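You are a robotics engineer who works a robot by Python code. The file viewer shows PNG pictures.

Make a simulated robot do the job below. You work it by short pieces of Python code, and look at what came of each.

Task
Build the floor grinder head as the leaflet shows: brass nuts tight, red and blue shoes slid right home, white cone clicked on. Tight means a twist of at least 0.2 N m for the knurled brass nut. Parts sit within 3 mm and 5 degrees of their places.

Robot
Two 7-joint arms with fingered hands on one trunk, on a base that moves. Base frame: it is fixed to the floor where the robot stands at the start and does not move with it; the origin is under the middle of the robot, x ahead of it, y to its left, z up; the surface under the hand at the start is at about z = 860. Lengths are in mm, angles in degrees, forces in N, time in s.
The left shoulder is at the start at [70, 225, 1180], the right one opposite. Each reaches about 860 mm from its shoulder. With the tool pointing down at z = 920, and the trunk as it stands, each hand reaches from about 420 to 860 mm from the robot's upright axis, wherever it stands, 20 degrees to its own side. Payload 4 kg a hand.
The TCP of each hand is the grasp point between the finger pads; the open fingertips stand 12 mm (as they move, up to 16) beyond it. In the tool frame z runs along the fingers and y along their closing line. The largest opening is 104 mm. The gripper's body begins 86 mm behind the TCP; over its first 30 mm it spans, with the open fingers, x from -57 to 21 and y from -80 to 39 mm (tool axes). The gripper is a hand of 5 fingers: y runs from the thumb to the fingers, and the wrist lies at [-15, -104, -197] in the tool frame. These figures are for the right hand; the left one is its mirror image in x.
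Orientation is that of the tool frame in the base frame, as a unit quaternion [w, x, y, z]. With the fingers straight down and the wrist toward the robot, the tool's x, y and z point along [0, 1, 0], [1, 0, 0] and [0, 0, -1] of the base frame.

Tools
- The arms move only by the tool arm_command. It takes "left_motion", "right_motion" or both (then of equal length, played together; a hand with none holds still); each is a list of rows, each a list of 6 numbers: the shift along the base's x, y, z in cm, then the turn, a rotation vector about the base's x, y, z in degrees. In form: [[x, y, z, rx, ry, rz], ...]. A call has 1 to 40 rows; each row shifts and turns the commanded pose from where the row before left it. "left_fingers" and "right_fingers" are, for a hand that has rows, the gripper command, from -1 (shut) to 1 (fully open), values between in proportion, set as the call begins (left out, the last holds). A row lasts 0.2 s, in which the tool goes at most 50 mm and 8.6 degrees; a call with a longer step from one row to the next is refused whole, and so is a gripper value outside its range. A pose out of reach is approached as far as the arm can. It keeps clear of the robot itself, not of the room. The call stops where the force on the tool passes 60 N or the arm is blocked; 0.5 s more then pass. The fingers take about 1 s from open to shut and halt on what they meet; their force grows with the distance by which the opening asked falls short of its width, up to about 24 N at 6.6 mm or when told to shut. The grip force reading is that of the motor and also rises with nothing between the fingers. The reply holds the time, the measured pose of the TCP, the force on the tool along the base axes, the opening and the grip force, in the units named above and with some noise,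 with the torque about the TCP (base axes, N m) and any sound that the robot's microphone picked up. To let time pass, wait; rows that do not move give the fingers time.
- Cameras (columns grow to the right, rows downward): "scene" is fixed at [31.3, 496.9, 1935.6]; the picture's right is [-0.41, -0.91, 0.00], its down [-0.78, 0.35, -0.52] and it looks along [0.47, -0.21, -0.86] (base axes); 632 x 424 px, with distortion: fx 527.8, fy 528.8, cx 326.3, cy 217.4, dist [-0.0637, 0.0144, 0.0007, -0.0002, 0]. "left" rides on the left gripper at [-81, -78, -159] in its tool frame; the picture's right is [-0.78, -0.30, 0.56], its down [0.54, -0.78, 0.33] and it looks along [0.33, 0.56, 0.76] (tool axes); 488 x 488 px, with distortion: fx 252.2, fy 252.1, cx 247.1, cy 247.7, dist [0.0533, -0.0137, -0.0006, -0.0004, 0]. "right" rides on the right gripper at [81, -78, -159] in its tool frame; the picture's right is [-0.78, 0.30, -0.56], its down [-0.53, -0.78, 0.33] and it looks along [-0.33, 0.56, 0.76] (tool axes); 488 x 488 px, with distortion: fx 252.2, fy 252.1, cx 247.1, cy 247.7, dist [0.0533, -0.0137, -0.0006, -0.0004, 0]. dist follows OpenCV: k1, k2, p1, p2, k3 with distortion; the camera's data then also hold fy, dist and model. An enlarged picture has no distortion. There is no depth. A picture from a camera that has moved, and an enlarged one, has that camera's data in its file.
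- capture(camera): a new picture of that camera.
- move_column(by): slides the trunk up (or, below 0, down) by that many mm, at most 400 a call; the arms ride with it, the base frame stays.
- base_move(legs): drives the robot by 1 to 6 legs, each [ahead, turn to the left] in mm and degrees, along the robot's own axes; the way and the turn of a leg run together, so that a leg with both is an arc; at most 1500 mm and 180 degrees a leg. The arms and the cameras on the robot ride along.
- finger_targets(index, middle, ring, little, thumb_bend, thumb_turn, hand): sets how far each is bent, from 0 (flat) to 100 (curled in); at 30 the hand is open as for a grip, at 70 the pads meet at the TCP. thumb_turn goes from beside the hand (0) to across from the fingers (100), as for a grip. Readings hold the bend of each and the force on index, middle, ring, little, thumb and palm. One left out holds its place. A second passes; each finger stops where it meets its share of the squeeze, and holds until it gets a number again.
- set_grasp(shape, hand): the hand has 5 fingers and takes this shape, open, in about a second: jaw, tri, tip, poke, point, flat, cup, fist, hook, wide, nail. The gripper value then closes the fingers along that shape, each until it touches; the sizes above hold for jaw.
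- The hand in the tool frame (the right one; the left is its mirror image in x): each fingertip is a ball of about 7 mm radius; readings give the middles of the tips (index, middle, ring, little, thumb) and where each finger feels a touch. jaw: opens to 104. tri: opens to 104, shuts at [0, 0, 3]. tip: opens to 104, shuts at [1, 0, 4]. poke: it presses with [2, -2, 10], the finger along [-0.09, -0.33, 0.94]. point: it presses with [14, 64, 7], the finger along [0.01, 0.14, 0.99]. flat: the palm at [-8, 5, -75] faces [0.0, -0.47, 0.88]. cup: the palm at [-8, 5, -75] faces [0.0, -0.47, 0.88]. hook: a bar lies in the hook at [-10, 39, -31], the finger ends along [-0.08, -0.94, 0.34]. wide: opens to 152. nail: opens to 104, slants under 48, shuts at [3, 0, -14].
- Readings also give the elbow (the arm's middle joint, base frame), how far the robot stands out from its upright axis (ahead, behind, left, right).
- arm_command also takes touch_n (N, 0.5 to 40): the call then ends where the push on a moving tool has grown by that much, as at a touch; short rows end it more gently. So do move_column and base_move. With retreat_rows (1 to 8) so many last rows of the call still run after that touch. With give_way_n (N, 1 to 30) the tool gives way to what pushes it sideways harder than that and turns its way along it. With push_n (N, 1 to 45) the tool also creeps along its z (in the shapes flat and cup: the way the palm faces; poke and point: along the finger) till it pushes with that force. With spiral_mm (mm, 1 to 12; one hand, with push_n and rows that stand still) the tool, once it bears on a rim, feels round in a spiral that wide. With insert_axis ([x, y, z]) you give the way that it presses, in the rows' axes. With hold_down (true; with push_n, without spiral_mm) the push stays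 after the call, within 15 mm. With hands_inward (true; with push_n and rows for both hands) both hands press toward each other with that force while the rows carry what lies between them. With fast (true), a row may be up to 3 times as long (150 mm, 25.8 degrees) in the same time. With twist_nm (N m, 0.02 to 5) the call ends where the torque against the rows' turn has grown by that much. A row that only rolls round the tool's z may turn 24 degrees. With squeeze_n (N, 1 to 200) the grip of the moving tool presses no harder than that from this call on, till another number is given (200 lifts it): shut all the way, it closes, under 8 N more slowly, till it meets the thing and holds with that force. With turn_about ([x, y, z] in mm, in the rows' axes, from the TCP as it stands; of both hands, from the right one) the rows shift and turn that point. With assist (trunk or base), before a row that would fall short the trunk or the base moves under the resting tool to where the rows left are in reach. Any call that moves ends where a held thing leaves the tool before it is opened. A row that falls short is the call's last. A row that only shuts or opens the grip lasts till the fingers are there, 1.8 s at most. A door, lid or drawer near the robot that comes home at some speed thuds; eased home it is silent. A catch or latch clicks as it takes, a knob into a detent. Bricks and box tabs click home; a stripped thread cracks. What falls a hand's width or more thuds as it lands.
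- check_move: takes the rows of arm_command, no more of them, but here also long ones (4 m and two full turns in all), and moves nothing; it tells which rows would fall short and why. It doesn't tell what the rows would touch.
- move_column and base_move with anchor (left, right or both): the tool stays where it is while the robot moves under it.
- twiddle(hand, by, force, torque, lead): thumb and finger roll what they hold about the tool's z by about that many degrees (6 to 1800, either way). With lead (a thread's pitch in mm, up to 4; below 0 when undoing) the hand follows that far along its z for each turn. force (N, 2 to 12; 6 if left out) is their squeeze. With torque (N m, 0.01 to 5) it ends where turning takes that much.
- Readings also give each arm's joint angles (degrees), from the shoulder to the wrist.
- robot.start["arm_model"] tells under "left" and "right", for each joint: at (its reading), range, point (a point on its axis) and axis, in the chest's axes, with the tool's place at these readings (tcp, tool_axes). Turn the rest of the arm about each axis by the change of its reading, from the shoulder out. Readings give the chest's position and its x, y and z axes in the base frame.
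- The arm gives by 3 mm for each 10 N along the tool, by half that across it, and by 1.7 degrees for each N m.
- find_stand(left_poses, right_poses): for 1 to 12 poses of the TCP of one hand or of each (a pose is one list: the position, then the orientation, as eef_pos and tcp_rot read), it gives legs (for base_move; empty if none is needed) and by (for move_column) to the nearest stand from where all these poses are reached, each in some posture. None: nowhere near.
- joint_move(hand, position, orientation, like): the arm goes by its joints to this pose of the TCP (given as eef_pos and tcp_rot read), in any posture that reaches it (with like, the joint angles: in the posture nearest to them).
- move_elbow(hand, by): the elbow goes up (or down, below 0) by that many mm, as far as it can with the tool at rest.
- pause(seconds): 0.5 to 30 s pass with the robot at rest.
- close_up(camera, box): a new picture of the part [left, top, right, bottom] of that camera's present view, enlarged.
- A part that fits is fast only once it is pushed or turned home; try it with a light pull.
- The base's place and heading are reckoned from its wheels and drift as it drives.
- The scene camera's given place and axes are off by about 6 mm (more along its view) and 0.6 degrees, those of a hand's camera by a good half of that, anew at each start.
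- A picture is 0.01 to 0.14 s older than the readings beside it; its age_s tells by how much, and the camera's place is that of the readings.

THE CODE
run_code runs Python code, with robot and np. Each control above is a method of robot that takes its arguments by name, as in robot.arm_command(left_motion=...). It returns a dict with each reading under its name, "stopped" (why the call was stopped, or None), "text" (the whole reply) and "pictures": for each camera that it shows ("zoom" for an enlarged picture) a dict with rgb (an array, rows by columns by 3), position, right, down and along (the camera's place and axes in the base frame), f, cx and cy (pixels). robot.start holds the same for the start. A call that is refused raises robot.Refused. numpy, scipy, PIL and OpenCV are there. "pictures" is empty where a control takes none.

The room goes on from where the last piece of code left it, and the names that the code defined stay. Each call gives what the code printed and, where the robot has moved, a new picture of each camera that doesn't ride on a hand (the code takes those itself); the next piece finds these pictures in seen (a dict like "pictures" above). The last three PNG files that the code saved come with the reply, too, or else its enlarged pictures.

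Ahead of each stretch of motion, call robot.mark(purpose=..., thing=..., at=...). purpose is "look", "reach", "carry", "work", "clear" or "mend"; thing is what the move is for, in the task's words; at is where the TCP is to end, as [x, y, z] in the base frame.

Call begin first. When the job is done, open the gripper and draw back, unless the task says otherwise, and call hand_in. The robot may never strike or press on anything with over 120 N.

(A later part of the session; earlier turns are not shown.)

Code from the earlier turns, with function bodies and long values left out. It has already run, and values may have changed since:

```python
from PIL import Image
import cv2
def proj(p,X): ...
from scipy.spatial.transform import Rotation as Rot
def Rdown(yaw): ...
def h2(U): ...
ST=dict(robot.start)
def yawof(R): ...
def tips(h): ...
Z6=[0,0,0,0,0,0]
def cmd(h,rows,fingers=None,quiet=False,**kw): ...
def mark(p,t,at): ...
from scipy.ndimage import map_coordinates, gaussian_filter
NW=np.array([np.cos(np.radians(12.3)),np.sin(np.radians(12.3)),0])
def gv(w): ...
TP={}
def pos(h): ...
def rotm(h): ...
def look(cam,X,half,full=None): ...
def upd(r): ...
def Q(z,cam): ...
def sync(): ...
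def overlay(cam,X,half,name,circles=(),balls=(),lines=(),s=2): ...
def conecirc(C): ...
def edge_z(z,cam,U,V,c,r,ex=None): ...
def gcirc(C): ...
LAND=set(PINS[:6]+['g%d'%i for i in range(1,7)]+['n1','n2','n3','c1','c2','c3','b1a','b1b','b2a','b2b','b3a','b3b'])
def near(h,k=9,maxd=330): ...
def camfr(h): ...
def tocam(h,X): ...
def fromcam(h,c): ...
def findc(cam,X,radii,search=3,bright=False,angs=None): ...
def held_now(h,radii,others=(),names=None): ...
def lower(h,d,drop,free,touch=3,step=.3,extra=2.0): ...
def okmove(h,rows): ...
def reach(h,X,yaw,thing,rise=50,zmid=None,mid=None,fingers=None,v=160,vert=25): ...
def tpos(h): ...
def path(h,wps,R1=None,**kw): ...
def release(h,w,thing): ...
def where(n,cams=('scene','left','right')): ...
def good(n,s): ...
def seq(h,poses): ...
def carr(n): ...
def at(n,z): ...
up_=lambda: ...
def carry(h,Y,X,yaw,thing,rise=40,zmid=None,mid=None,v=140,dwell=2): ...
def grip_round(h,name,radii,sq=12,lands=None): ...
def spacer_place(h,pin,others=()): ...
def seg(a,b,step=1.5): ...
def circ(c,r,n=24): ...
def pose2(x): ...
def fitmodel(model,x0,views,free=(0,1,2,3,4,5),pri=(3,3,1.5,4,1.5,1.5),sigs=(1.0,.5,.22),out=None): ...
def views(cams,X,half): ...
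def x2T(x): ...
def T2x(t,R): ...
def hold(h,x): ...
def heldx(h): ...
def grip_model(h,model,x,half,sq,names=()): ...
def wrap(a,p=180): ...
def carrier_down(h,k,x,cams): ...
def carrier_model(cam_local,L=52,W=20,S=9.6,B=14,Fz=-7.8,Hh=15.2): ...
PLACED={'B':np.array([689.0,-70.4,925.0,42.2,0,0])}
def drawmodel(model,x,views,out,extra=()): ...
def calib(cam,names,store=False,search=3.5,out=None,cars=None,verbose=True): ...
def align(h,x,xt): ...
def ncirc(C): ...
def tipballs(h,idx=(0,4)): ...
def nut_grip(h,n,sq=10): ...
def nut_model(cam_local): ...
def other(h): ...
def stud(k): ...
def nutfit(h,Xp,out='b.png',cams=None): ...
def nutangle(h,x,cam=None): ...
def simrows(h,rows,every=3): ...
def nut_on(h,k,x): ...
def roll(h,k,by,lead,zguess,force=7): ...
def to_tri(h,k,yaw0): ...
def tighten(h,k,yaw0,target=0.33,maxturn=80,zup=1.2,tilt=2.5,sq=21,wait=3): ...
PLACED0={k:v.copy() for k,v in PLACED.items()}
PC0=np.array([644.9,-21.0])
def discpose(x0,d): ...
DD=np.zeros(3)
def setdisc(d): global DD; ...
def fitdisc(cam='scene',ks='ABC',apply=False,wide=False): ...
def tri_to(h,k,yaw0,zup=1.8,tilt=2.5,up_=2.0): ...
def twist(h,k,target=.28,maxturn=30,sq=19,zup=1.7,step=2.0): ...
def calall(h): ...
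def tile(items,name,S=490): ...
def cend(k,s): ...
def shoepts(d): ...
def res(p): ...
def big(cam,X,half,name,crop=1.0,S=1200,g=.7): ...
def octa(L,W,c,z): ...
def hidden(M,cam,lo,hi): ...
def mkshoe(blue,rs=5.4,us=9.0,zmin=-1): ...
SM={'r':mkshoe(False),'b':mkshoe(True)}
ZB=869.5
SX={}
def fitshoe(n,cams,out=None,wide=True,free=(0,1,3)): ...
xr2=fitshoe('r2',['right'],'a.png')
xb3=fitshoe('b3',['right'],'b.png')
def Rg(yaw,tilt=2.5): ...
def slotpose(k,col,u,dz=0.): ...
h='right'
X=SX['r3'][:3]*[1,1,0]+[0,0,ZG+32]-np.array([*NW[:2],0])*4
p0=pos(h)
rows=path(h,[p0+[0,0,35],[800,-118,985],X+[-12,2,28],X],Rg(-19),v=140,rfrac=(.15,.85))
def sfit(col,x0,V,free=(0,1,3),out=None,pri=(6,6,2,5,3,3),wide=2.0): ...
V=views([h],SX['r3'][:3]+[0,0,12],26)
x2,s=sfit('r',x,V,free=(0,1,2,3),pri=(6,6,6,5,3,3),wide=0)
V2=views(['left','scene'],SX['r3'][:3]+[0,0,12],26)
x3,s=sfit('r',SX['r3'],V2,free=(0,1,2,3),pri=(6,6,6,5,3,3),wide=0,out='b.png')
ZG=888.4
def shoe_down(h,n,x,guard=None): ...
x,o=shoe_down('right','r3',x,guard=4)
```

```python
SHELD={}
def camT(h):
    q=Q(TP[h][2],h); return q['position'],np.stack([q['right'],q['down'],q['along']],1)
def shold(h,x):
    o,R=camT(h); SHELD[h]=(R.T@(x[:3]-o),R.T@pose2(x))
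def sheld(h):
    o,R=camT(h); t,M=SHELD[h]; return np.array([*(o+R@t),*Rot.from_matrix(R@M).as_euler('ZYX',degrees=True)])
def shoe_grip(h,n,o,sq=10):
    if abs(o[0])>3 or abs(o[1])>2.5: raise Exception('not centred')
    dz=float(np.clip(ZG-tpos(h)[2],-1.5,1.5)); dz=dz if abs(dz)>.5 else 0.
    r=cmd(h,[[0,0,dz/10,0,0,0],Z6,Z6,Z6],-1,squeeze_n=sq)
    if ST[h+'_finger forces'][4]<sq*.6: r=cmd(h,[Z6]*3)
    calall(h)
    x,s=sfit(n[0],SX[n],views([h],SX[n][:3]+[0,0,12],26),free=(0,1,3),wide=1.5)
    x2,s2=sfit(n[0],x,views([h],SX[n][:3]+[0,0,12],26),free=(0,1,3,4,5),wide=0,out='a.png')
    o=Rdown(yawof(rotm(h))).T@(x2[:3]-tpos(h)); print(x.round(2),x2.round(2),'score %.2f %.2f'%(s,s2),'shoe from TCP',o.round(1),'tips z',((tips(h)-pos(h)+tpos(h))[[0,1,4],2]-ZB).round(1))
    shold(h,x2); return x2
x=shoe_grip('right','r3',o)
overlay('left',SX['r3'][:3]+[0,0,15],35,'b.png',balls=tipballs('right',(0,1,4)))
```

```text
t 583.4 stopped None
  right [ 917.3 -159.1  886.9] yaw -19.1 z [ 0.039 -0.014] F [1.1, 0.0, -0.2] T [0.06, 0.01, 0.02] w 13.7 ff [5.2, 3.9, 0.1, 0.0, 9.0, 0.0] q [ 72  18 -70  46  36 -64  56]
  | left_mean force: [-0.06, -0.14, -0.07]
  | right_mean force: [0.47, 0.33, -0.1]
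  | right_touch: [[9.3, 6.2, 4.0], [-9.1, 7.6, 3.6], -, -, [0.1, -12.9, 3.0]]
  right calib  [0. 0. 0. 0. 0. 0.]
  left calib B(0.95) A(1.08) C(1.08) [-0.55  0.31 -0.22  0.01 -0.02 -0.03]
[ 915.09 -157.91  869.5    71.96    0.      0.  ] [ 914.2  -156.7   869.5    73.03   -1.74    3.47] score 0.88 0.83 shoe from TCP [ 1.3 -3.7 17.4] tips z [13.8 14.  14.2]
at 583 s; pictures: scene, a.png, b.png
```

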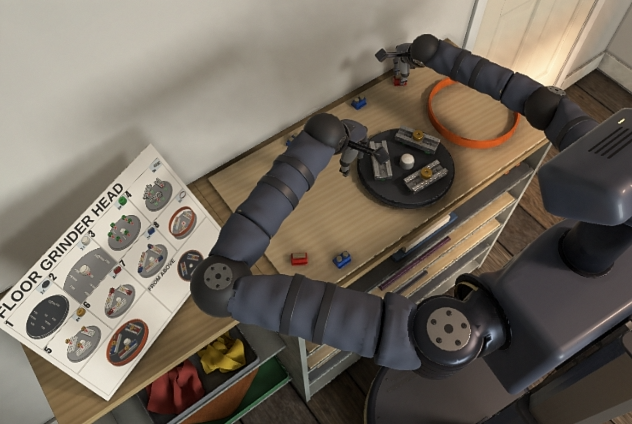

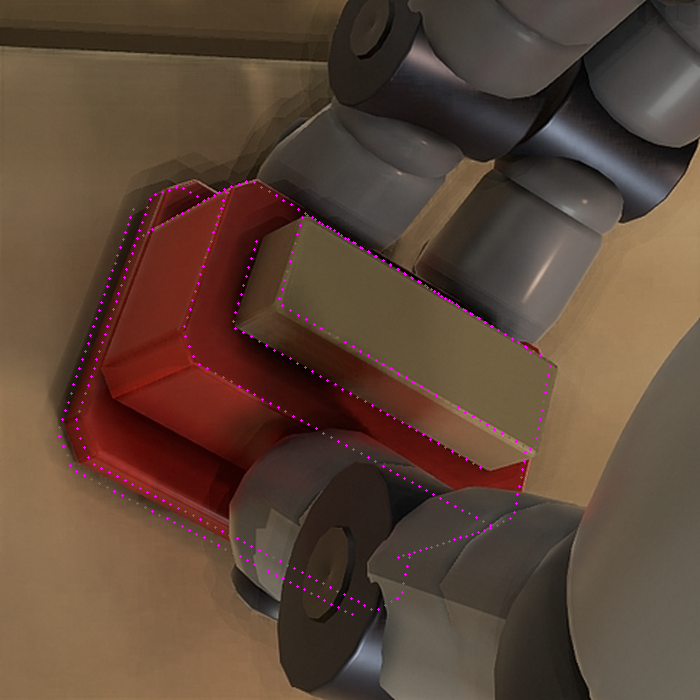

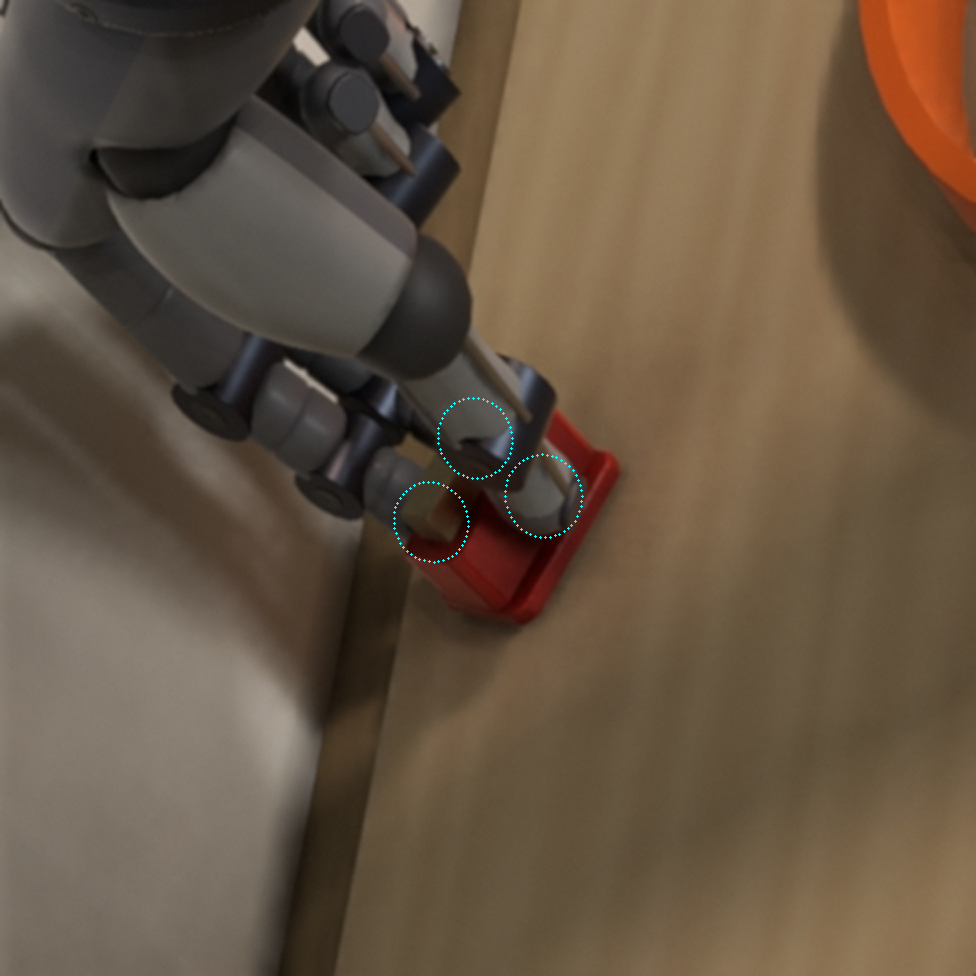

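```python
def fingerballs(h):
    R=rotm(h); T=tips(h)-pos(h)+tpos(h); B=[]
    for f in np.linspace(0,1,5): B.append((T[4]+R@[0,-10*f,-21*f],7.8+3.4*f))
    for f in np.linspace(0,1,5): B.append((T[4]+R@[0,-10-4*f,-21-35*f],11))
    for i in (0,1):
        for f in np.linspace(0,1,4): B.append((T[i]+R@[0,17*f,-9*f],7.6+1.5*f))
        for f in np.linspace(0,1,4): B.append((T[i]+R@[0,17+14*f,-9-20*f],9.5))
    return B
def masked(col,x0,h,slot=None):
    B=fingerballs(h) if h else []; R=pose2(x0); base=SM[col]
    def model(cam):
        M,T=base(cam); k=np.ones(len(M),bool)
        for c,r in B:
            cl=R.T@(c-x0[:3]); d=cam-M; d/=np.linalg.norm(d,axis=1,keepdims=True); t=((cl-M)*d).sum(1)
            k&=~((t>0)&(np.linalg.norm(cl-M-t[:,None]*d,axis=1)<r))
        if slot is not None:
            xc=PLACED[slot]; Rc=pose2(xc); Mc=(M@R.T+x0[:3]-xc[:3])@Rc; cc=Rc.T@(R@cam+x0[:3]-xc[:3])
            for lo,hi in (((-52.3,9.3,-3.2),(52.3,20.3,.2)),((-52.3,-20.3,-3.2),(52.3,-9.3,.2)),((-52.3,14.3,-15),(52.3,20.3,.2)),((-52.3,-20.3,-15),(52.3,-14.3,.2)),((-52,-20,-15),(52,20,-8.3)),((-14,-20,-15),(14,20,0)),((-11.5,-11.5,0),(11.5,11.5,12))):
                k&=~hidden(Mc,cc,lo,hi)
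        return M[k],T[k]
    return model
def sfit(col,x0,V,free=(0,1,3),out=None,pri=(6,6,2,5,3,3),wide=2.0,h=None,slot=None,sigs=(.7,.35,.16)):
    x0=np.array(x0,float); R=pose2(x0); best=None; model=masked(col,x0,h,slot)
    st=[(0,0)]+([(wide,0),(-wide,0),(0,wide),(0,-wide),(2*wide,0),(-2*wide,0)] if wide else [])
    for du,dv in st:
        xs=x0.copy(); xs[:3]+=R@[du,dv,0]
        x,s=fitmodel(model,xs,V,free=free,pri=pri,sigs=sigs)
        if best is None or s>best[1]: best=(x,s)
    if out: drawmodel(masked(col,best[0],h,slot),best[0],V,out)
    return best
V=views([h],SX['r3'][:3]+[0,0,12],26)
x,s=sfit('r',SX['r3'],V,h=h,out='a.png',wide=1.2); print(x.round(2),s)
for z in (868,867,866):
    d=x[:3]-V[0]['position']; xx=x.copy(); xx[:3]+=d*(z-x[2])/d[2]
    x2,s=sfit('r',xx,V,h=h,wide=0,sigs=(.35,.16)); print(x2.round(2),s)
x2,s=sfit('r',x,V,h=h,free=(0,1,3,4,5),wide=0,out='b.png',sigs=(.35,.16)); print(x2.round(2),s)
```

```text
[ 915.09 -157.91  869.5    71.98    0.      0.  ] 0.9819444951821179
[ 915.71 -158.74  868.     72.05    0.      0.  ] 0.9244064533935149
[ 916.11 -159.28  867.     71.98    0.      0.  ] 0.908764384171799
[ 916.49 -159.81  866.     72.06    0.      0.  ] 0.884392502251538
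[ 915.63 -158.61  869.5    71.55    1.1    -1.93] 0.9443579624802669
at 583 s; pictures: a.png, b.png
```

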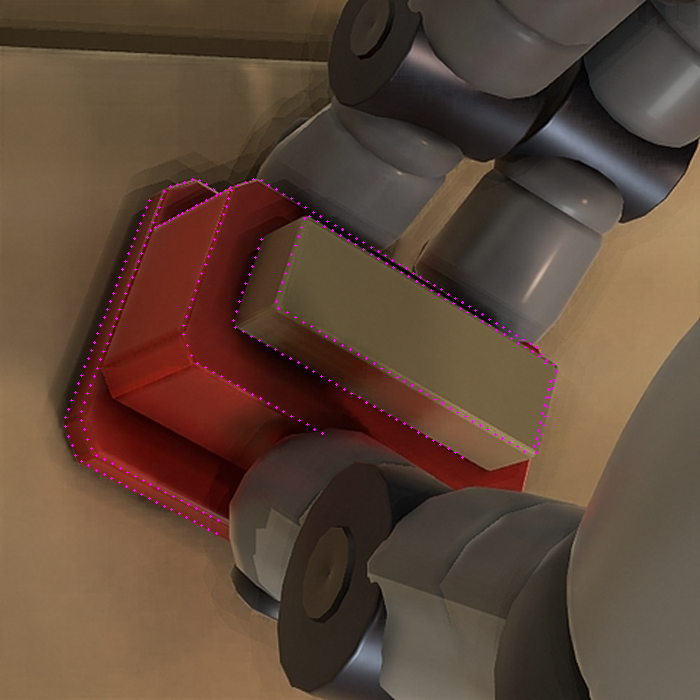

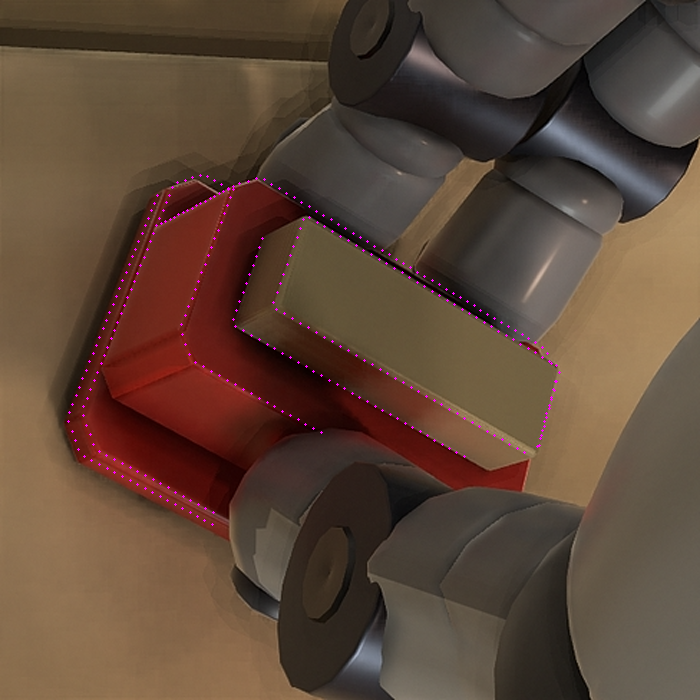

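```python
def starget(x,k,col,u,dz,prefer=None):
    xt,o=slotpose(k,col,u,dz); d=(xt[3]-x[3]+90)%180-90
    if prefer is not None: d+=180*round((prefer-d)/180)
    xt[3]=x[3]+d; return xt,o
def shoe_carry(h,k,col,prefer,rise=50,zmid=None,mid=None,v=130,u=77,dz=1.2,back=(0,0)):
    x=sheld(h); xt,o=starget(x,k,col,u,dz,prefer); d,rv=align(h,x,xt); p0=tpos(h); H=p0+d
    R1=Rot.from_rotvec(rv,degrees=True).as_matrix()@rotm(h); mark('carry',{'r':'red shoe','b':'blue shoe'}[col],H)
    m=(p0+H)/2 if mid is None else np.array([*mid,0.]); m[2]=zmid or H[2]+30
    wps=[p0+[*back,rise],m,H+o*7+[0,0,16],H+o*1.5+[0,0,4],H]
    rows=path(h,wps,R1,v=v,rfrac=(.1,.8)); okmove(h,rows); print(len(rows),'rows, turn',rv.round(1))
    return cmd(h,rows+[Z6]*2)
def shoe_see(h,k,col,cams=None,out='a.png',free=(0,1,2,3,4,5),inslot=True,x0=None):
    calall(h); x0=sheld(h) if x0 is None else x0
    V=views(cams or [h,other(h)],x0[:3]+[0,0,12],30)
    x,s=sfit(col,x0,V,h=h,slot=k if inslot else None,free=free,wide=0,pri=(2,2,1.5,2,1.5,1.5),out=out,sigs=(.5,.3,.16))
    xt,o=starget(x,k,col,0,0); lat=np.cross([0,0,1],o); R=pose2(x); ax=R[:,0]*np.sign(R[:,0]@o)
    nose=x[:3]-ax*18; tail=x[:3]+ax*18; f=lambda p:((p-xt[:3])@np.stack([o,lat,[0,0,1]],1)).round(2)
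    print('score %.2f'%s,'moved in hand',(x-x0).round(1),'| nose u,lat,z',f(nose),'tail',f(tail),'yaw err %.1f roll %.1f'%(x[3]-xt[3],x[5]))
    return x
shold(h,x)
r=shoe_carry('right','A','r',88,back=(-6,0),mid=(820,-60))
x=shoe_see('right','A','r')
```

```text
19 rows, turn [ 0.   0.  88.5]
t 587.6 stopped None
  right [741.7  16.2 936.7] yaw 69.5 z [0.014 0.04 ] F [0.3, 0.0, -1.5] T [-0.04, 0.02, -0.04] w 12.9 ff [5.6, 3.6, 0.1, 0.0, 9.4, 0.0] q [ 68  27 -64  79  81 -64 -20]
  | left_mean force: [-0.42, 0.07, 0.15]
  | right_mean force: [-0.33, -0.24, -1.4]
  | right_touch: [[8.3, 6.8, 3.4], [-8.6, 7.4, 3.6], -, -, [1.1, -10.9, 3.0]]
  right calib B(0.85) A(1.31) [-0.97  0.1   0.45 -0.01  0.02  0.18]
  left calib B(1.00) A(0.99) C(1.09) [-0.56  0.16 -0.18  0.   -0.01 -0.04]
score 0.92 moved in hand [-0.3  0.1 -0.3 -1.7  0.   0.2] | nose u,lat,z [57.85 -0.65  2.09] tail [93.84 -1.53  2.04] yaw err -1.4 roll 0.2
at 588 s; pictures: scene, a.png
```

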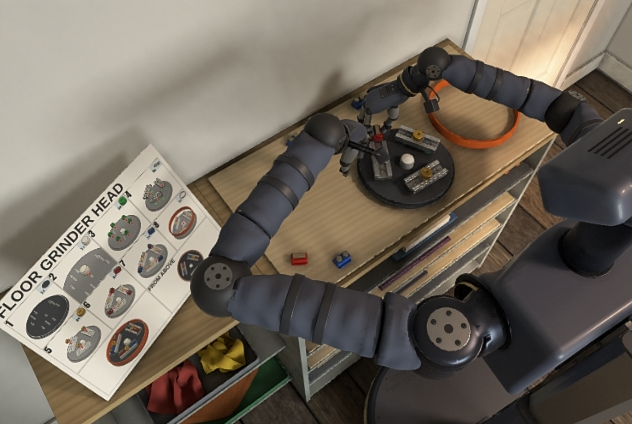

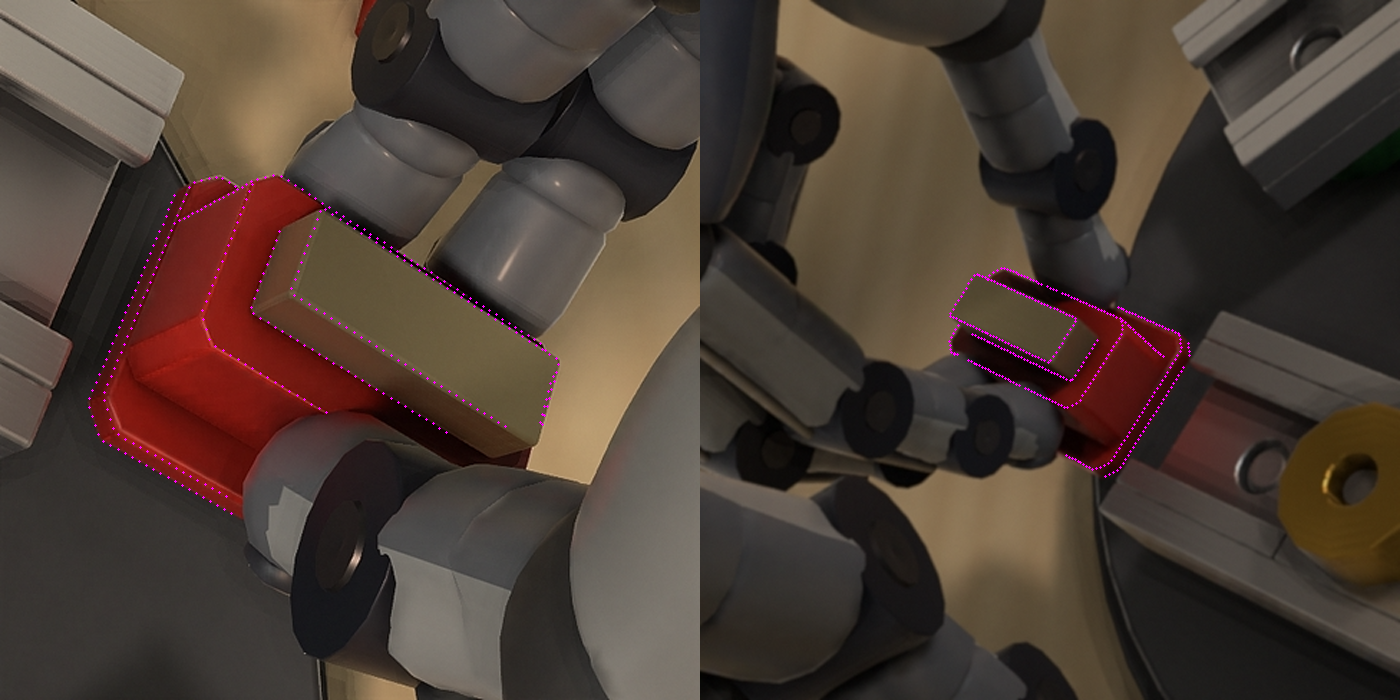

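```python
def shoe_step(h,k,col,x,u,dz=0.9,n=2,gain=1.0,level=True,zero=1,**kw):
    xt,o=starget(x,k,col,u+18,dz)
    if not level: xt[4:]=x[4:]
    d,rv=align(h,x,xt); d=d*gain
    mark('work' if u<52 else 'carry',{'r':'red shoe','b':'blue shoe'}[col],tpos(h)+d)
    print('shift',d.round(2),'turn',rv.round(1))
    return cmd(h,[[*(d/10/n).tolist(),*(rv/n).tolist()]]*n+[Z6]*zero,**kw)
shold(h,x)
r=shoe_step('right','A','r',x,54.0,dz=.9,n=2)
x=shoe_see('right','A','r')
```

```text
shift [-3.35  2.31 -1.16] turn [ 0.1 -0.1  1.4]
t 588.5 stopped None
  right [738.3  19.1 935.7] yaw 70.9 z [0.016 0.047] F [0.4, 0.9, -1.1] T [0.02, 0.0, 0.02] w 12.9 ff [5.6, 3.8, 0.1, 0.0, 9.4, 0.0] q [ 68  26 -64  80  81 -64 -22]
  | right_touch: [[8.8, 7.0, 5.0], [-9.2, 6.8, 3.5], -, -, [1.1, -11.0, 3.6]]
  right calib B(0.83) A(1.21) [-0.79  0.22  0.84 -0.    0.02  0.12]
  left calib B(1.02) A(0.97) C(1.07) [-0.49  0.2  -0.22  0.01 -0.01 -0.03]
score 0.95 moved in hand [-0.1 -0.1  0.3  0.1  0.5 -0.2] | nose u,lat,z [53.91  0.64  1.65] tail [89.91  0.65  1.92] yaw err 0.0 roll -0.4
at 589 s; pictures: scene, a.png
```

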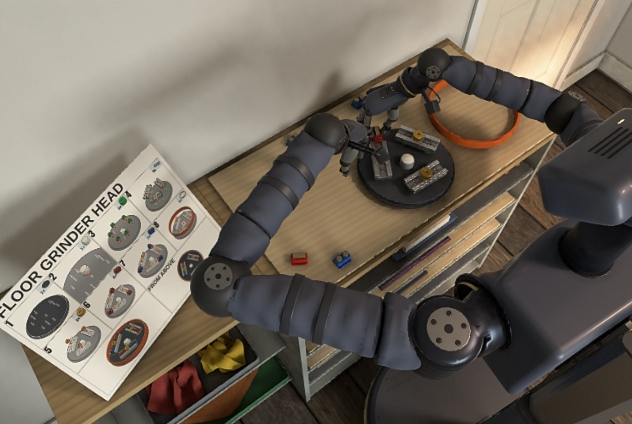

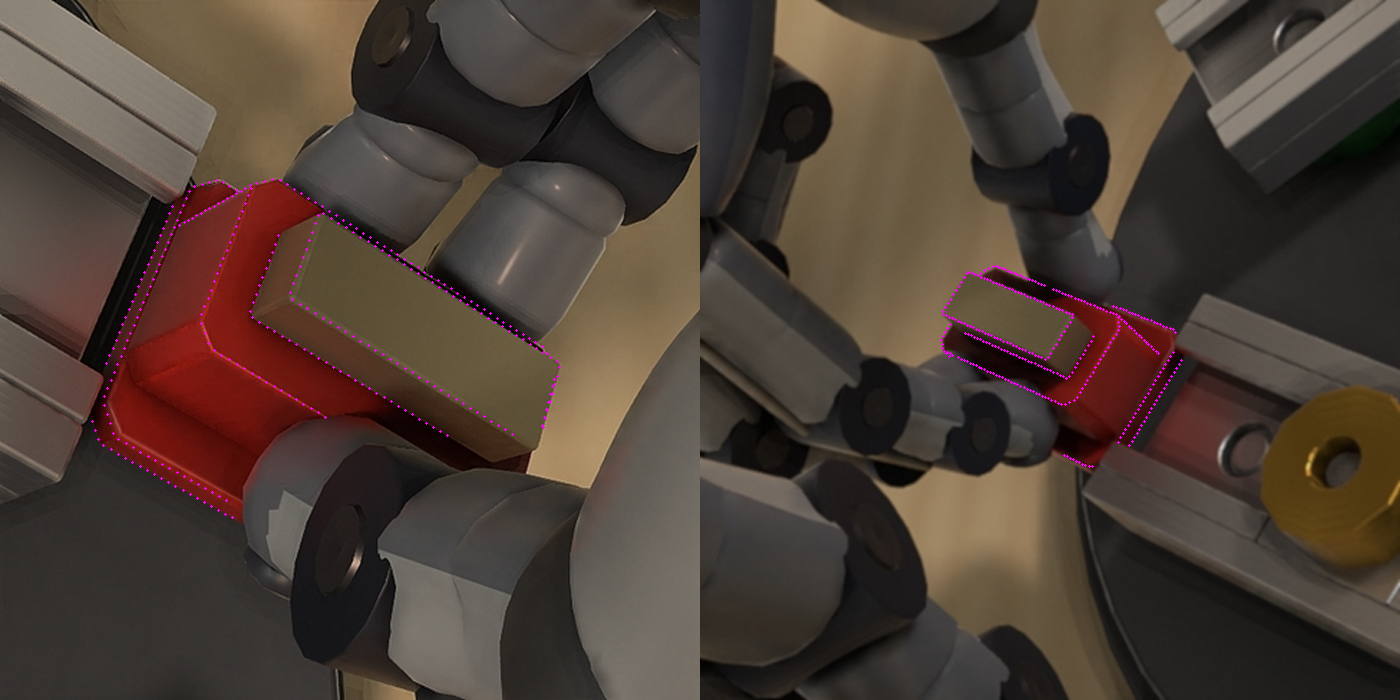

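```python
for cams in (['right','left'],['right','scene'],['left','scene']):
    V=views(cams,PLACED['A'][:3],58); xc,s=fitmodel(carrier_model,PLACED['A'],V,free=(0,1,2,3),sigs=(.5,.22),pri=(3,3,3,2,1,1))
    V=views(cams,x[:3]+[0,0,12],30); xs,s2=sfit('r',x,V,h='right',slot='A',free=(0,1,2,3),wide=0,pri=(3,3,3,2,1.5,1.5),sigs=(.5,.3,.16))
    print(cams,'carrier',(xc-PLACED['A']).round(2)[:4],round(s,2),'shoe',(xs-x).round(2)[:4],round(s2,2))
big('right',cend('A',1),22,'a.png'); big('scene',cend('A',1)+[10,-3,5],35,'b.png')
```

```text
['right', 'left'] carrier [ 0.1   0.   -0.45 -0.53] 1.14 shoe [ 0.02  0.02 -0.03  0.02] 0.95
['right', 'scene'] carrier [ 0.1   0.03 -0.52 -0.53] 1.12 shoe [ 0.07  0.07 -0.15  0.05] 1.05
['left', 'scene'] carrier [-0.17  0.34  0.31 -0.59] 0.97 shoe [ 0.66 -0.33 -0.84  0.6 ] 0.99
at 589 s; pictures: a.png, b.png
```

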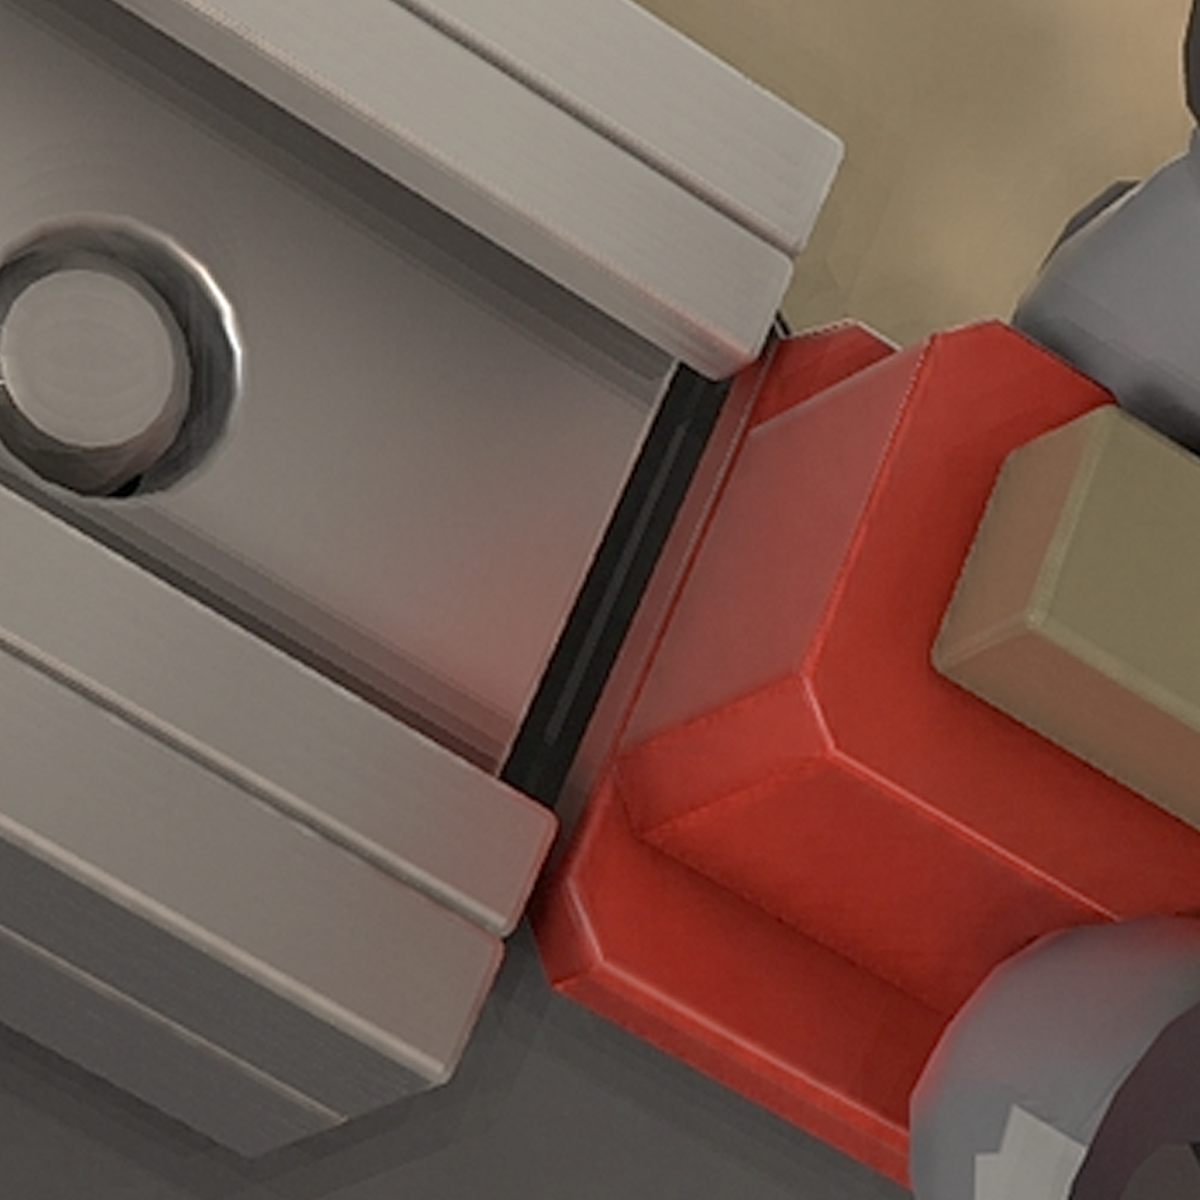

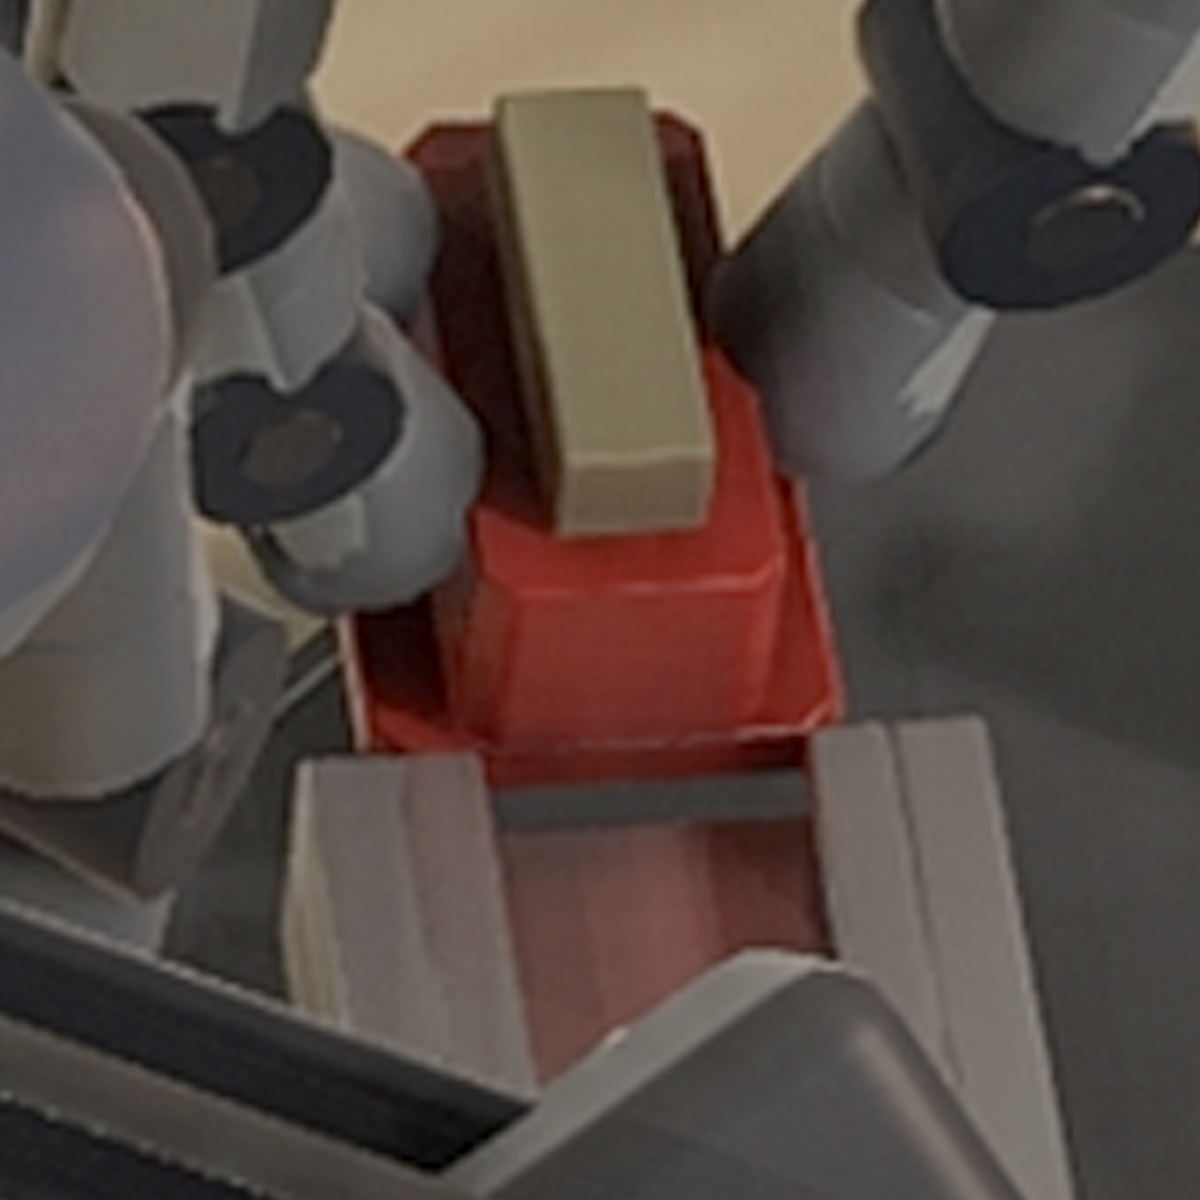

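```python
PLACED0['A'][3]-=.55; setdisc(DD); calall('right')
def profiles(k,col,cams,us=np.arange(46,66,.05),out='a.png'):
    xt,o=slotpose(k,col,0); lat=np.cross([0,0,1],o); rows=[]; info=[]
    for c in cams:
        z=look(c,xt[:3]+o*54,22); q=Q(z,c); d=xt[:3]+o*53-q['position']; cot=(d@o)/-d[2]; sl=(d@lat)/-d[2]
        ls=np.arange(-5,5,.1)+sl*2
        W=xt[:3]+us[None,:,None]*o+ls[:,None,None]*lat; uv=proj(q,W.reshape(-1,3))
        im=np.stack([map_coordinates(z['rgb'][...,j].astype(float),[uv[:,1],uv[:,0]],order=1) for j in range(3)],-1).reshape(len(ls),len(us),3)
        rows.append(im); pr=im.mean(0); g=np.linalg.norm(np.gradient(gaussian_filter(np.sqrt(pr),(2,0)),axis=0),axis=1)
        pk=[i for i in range(1,len(g)-1) if g[i]>g[i-1] and g[i]>=g[i+1] and g[i]>.25*g.max()]
        print(c,'cot %.3f'%cot,'edges',[(round(us[i],2),round(g[i]/g.max(),1)) for i in pk])
    im=np.vstack(rows); im=cv2.resize((255*(im/255)**.7).astype(np.uint8),None,fx=3,fy=2,interpolation=cv2.INTER_CUBIC)
    for u in range(int(us[0])+1,int(us[-1])+1):
        X=int((u-us[0])/.05*3); cv2.line(im,(X,0),(X,8),(255,255,0),1); cv2.putText(im,str(u),(X-8,22),0,.4,(255,255,0))
    Image.fromarray(im).save(out)
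profiles('A','r',['right','scene','left'])
```

```text
right calib B(0.82) A(1.19) [-0.8   0.27  0.95  0.    0.03  0.08]
  left calib B(1.03) A(0.98) C(1.08) [-0.41  0.15 -0.32  0.01 -0.02 -0.05]
right cot 0.354 edges [(np.float64(52.1), np.float64(1.0)), (np.float64(54.5), np.float64(0.6))]
scene cot 0.795 edges [(np.float64(51.75), np.float64(0.6)), (np.float64(55.3), np.float64(1.0)), (np.float64(57.45), np.float64(0.6)), (np.float64(59.15), np.float64(0.3))]
left cot 0.904 edges [(np.float64(52.05), np.float64(0.8)), (np.float64(55.65), np.float64(1.0)), (np.float64(58.45), np.float64(0.6)), (np.float64(59.25), np.float64(0.4))]
at 589 s; pictures: a.png
```

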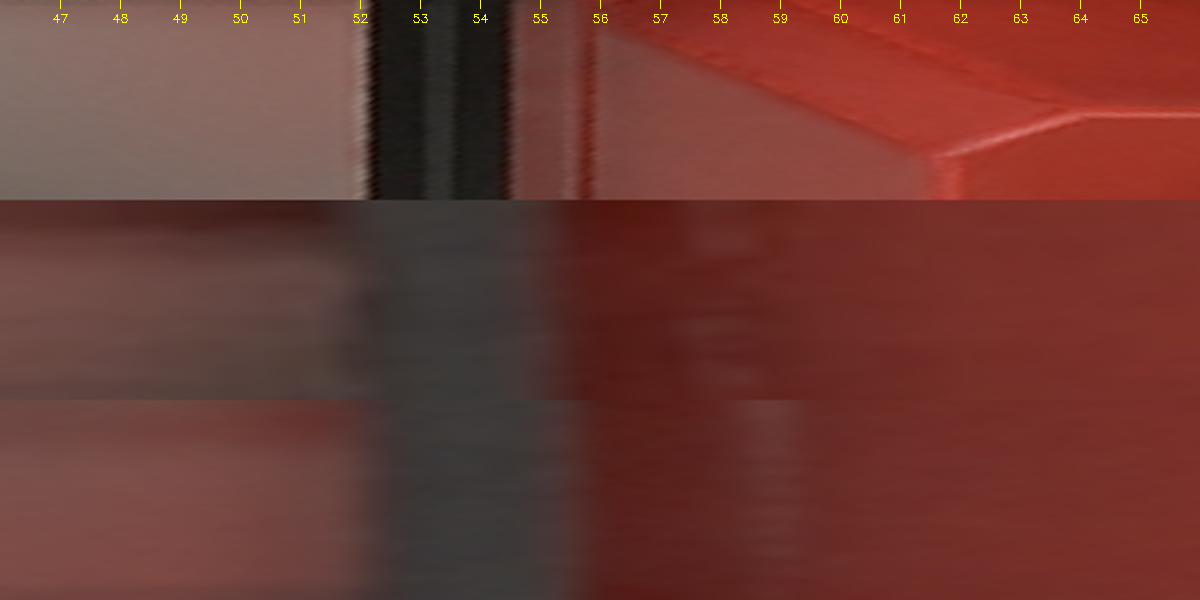

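```python
def shoe_slide(h,k,col,x,dz=0.75,u_end=12.5,touch=3.0,step=2.6,pre=0.6,zb=0.):
    x=x+[0,0,zb,0,0,0]; xt,o=starget(x,k,col,0,dz); u0=(x[:3]-xt[:3])@o-18
    xt,o=starget(x,k,col,u0+18-pre,dz); xt[4:]=x[4:]*.3
    d,rv=align(h,x,xt); L=u0-pre-u_end; n=int(np.ceil((L-4)/step))
    mark('work',{'r':'red shoe','b':'blue shoe'}[col],tpos(h)+d-o*(L-1.5))
    rows=[[*(d/10*.65),*(rv*.65)],[*(d/10*.35-o*.03),*(rv*.35)]]+[[*(-o*s/10),0,0,0] for s in [.7,1.2,1.8]+[(L-4)/n]*n]
    rows=np.round(rows,4).tolist(); print('corr',d.round(2),rv.round(1),len(rows)); okmove(h,rows)
    return cmd(h,rows,touch_n=touch)
shold(h,x)
r=shoe_slide('right','A','r',x,zb=.4)
x=shoe_see('right','A','r')
```

```text
corr [-0.89 -1.01 -1.45] [-0.2  0.4 -0.6] 20
t 590.3 stopped stopped in row 6 (right hand): the force on the tool changed by as much as was asked; the commanded pose now lies on the row's line, as far along as the tool got
  right [735.8  19.9 936.1] yaw 70.3 z [0.012 0.039] F [2.5, -0.5, -1.1] T [-0.01, 0.01, 0.02] w 10.8 ff [5.1, 3.5, 0.0, 0.0, 8.7, 0.0] q [ 68  27 -64  80  80 -64 -20]
  | right_touch: [[8.4, 5.4, 3.8], [-9.2, 6.4, 3.1], -, -, [0.2, -12.4, 2.9]]
  | stopped in row 6 (right hand): the force on the tool changed by as much as was asked; the commanded pose now lies on the row's line, as far along as the tool got
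  right calib B(0.82) A(1.30) [-1.56 -0.44  0.02 -0.02  0.06  0.01]
  left calib B(1.02) A(0.97) C(1.08) [-0.49  0.26 -0.26  0.02 -0.02 -0.07]
score 0.90 moved in hand [ 1.2 -0.8 -1.3  1.1  1.8  1.2] | nose u,lat,z [52.21 -0.69 -0.81] tail [88.18 -0.04  0.54] yaw err 1.0 roll 1.3
at 590 s; pictures: scene, a.png
```

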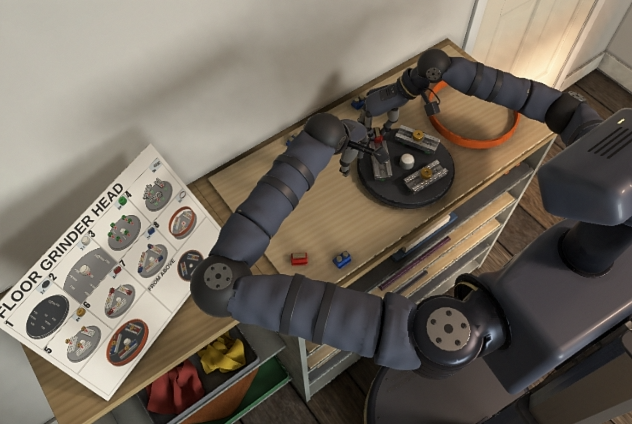

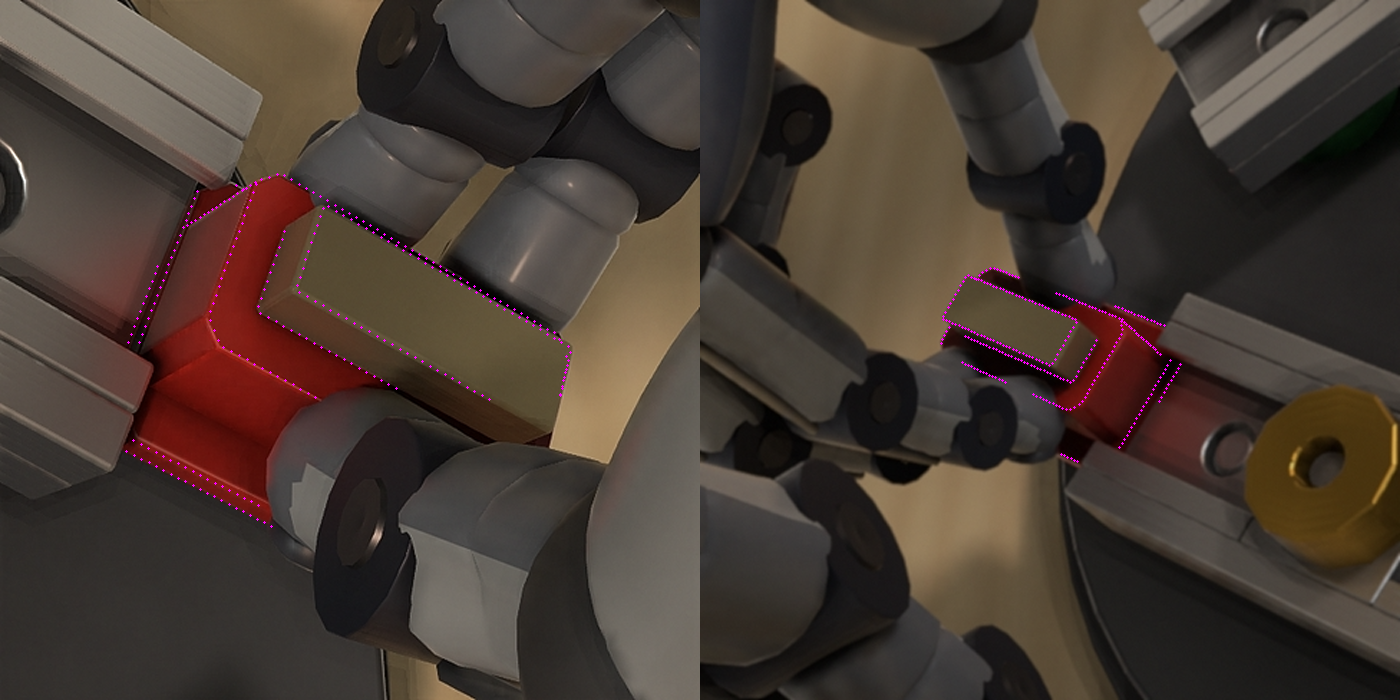

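```python
profiles('A','r',['right','scene','left'])
big('right',cend('A',1),22,'b.png'); big('scene',cend('A',1)+[10,-3,5],35,'c.png')
```

```text
right cot 0.375 edges [(np.float64(52.0), np.float64(0.9)), (np.float64(52.35), np.float64(0.5)), (np.float64(52.8), np.float64(0.5)), (np.float64(53.05), np.float64(0.5)), (np.float64(53.35), np.float64(1.0)), (np.float64(58.0), np.float64(0.3))]
scene cot 0.795 edges [(np.float64(52.05), np.float64(1.0)), (np.float64(63.85), np.float64(0.6)), (np.float64(64.8), np.float64(0.4))]
left cot 0.903 edges [(np.float64(52.3), np.float64(1.0)), (np.float64(53.9), np.float64(0.4))]
at 590 s; pictures: a.png, b.png, c.png
```

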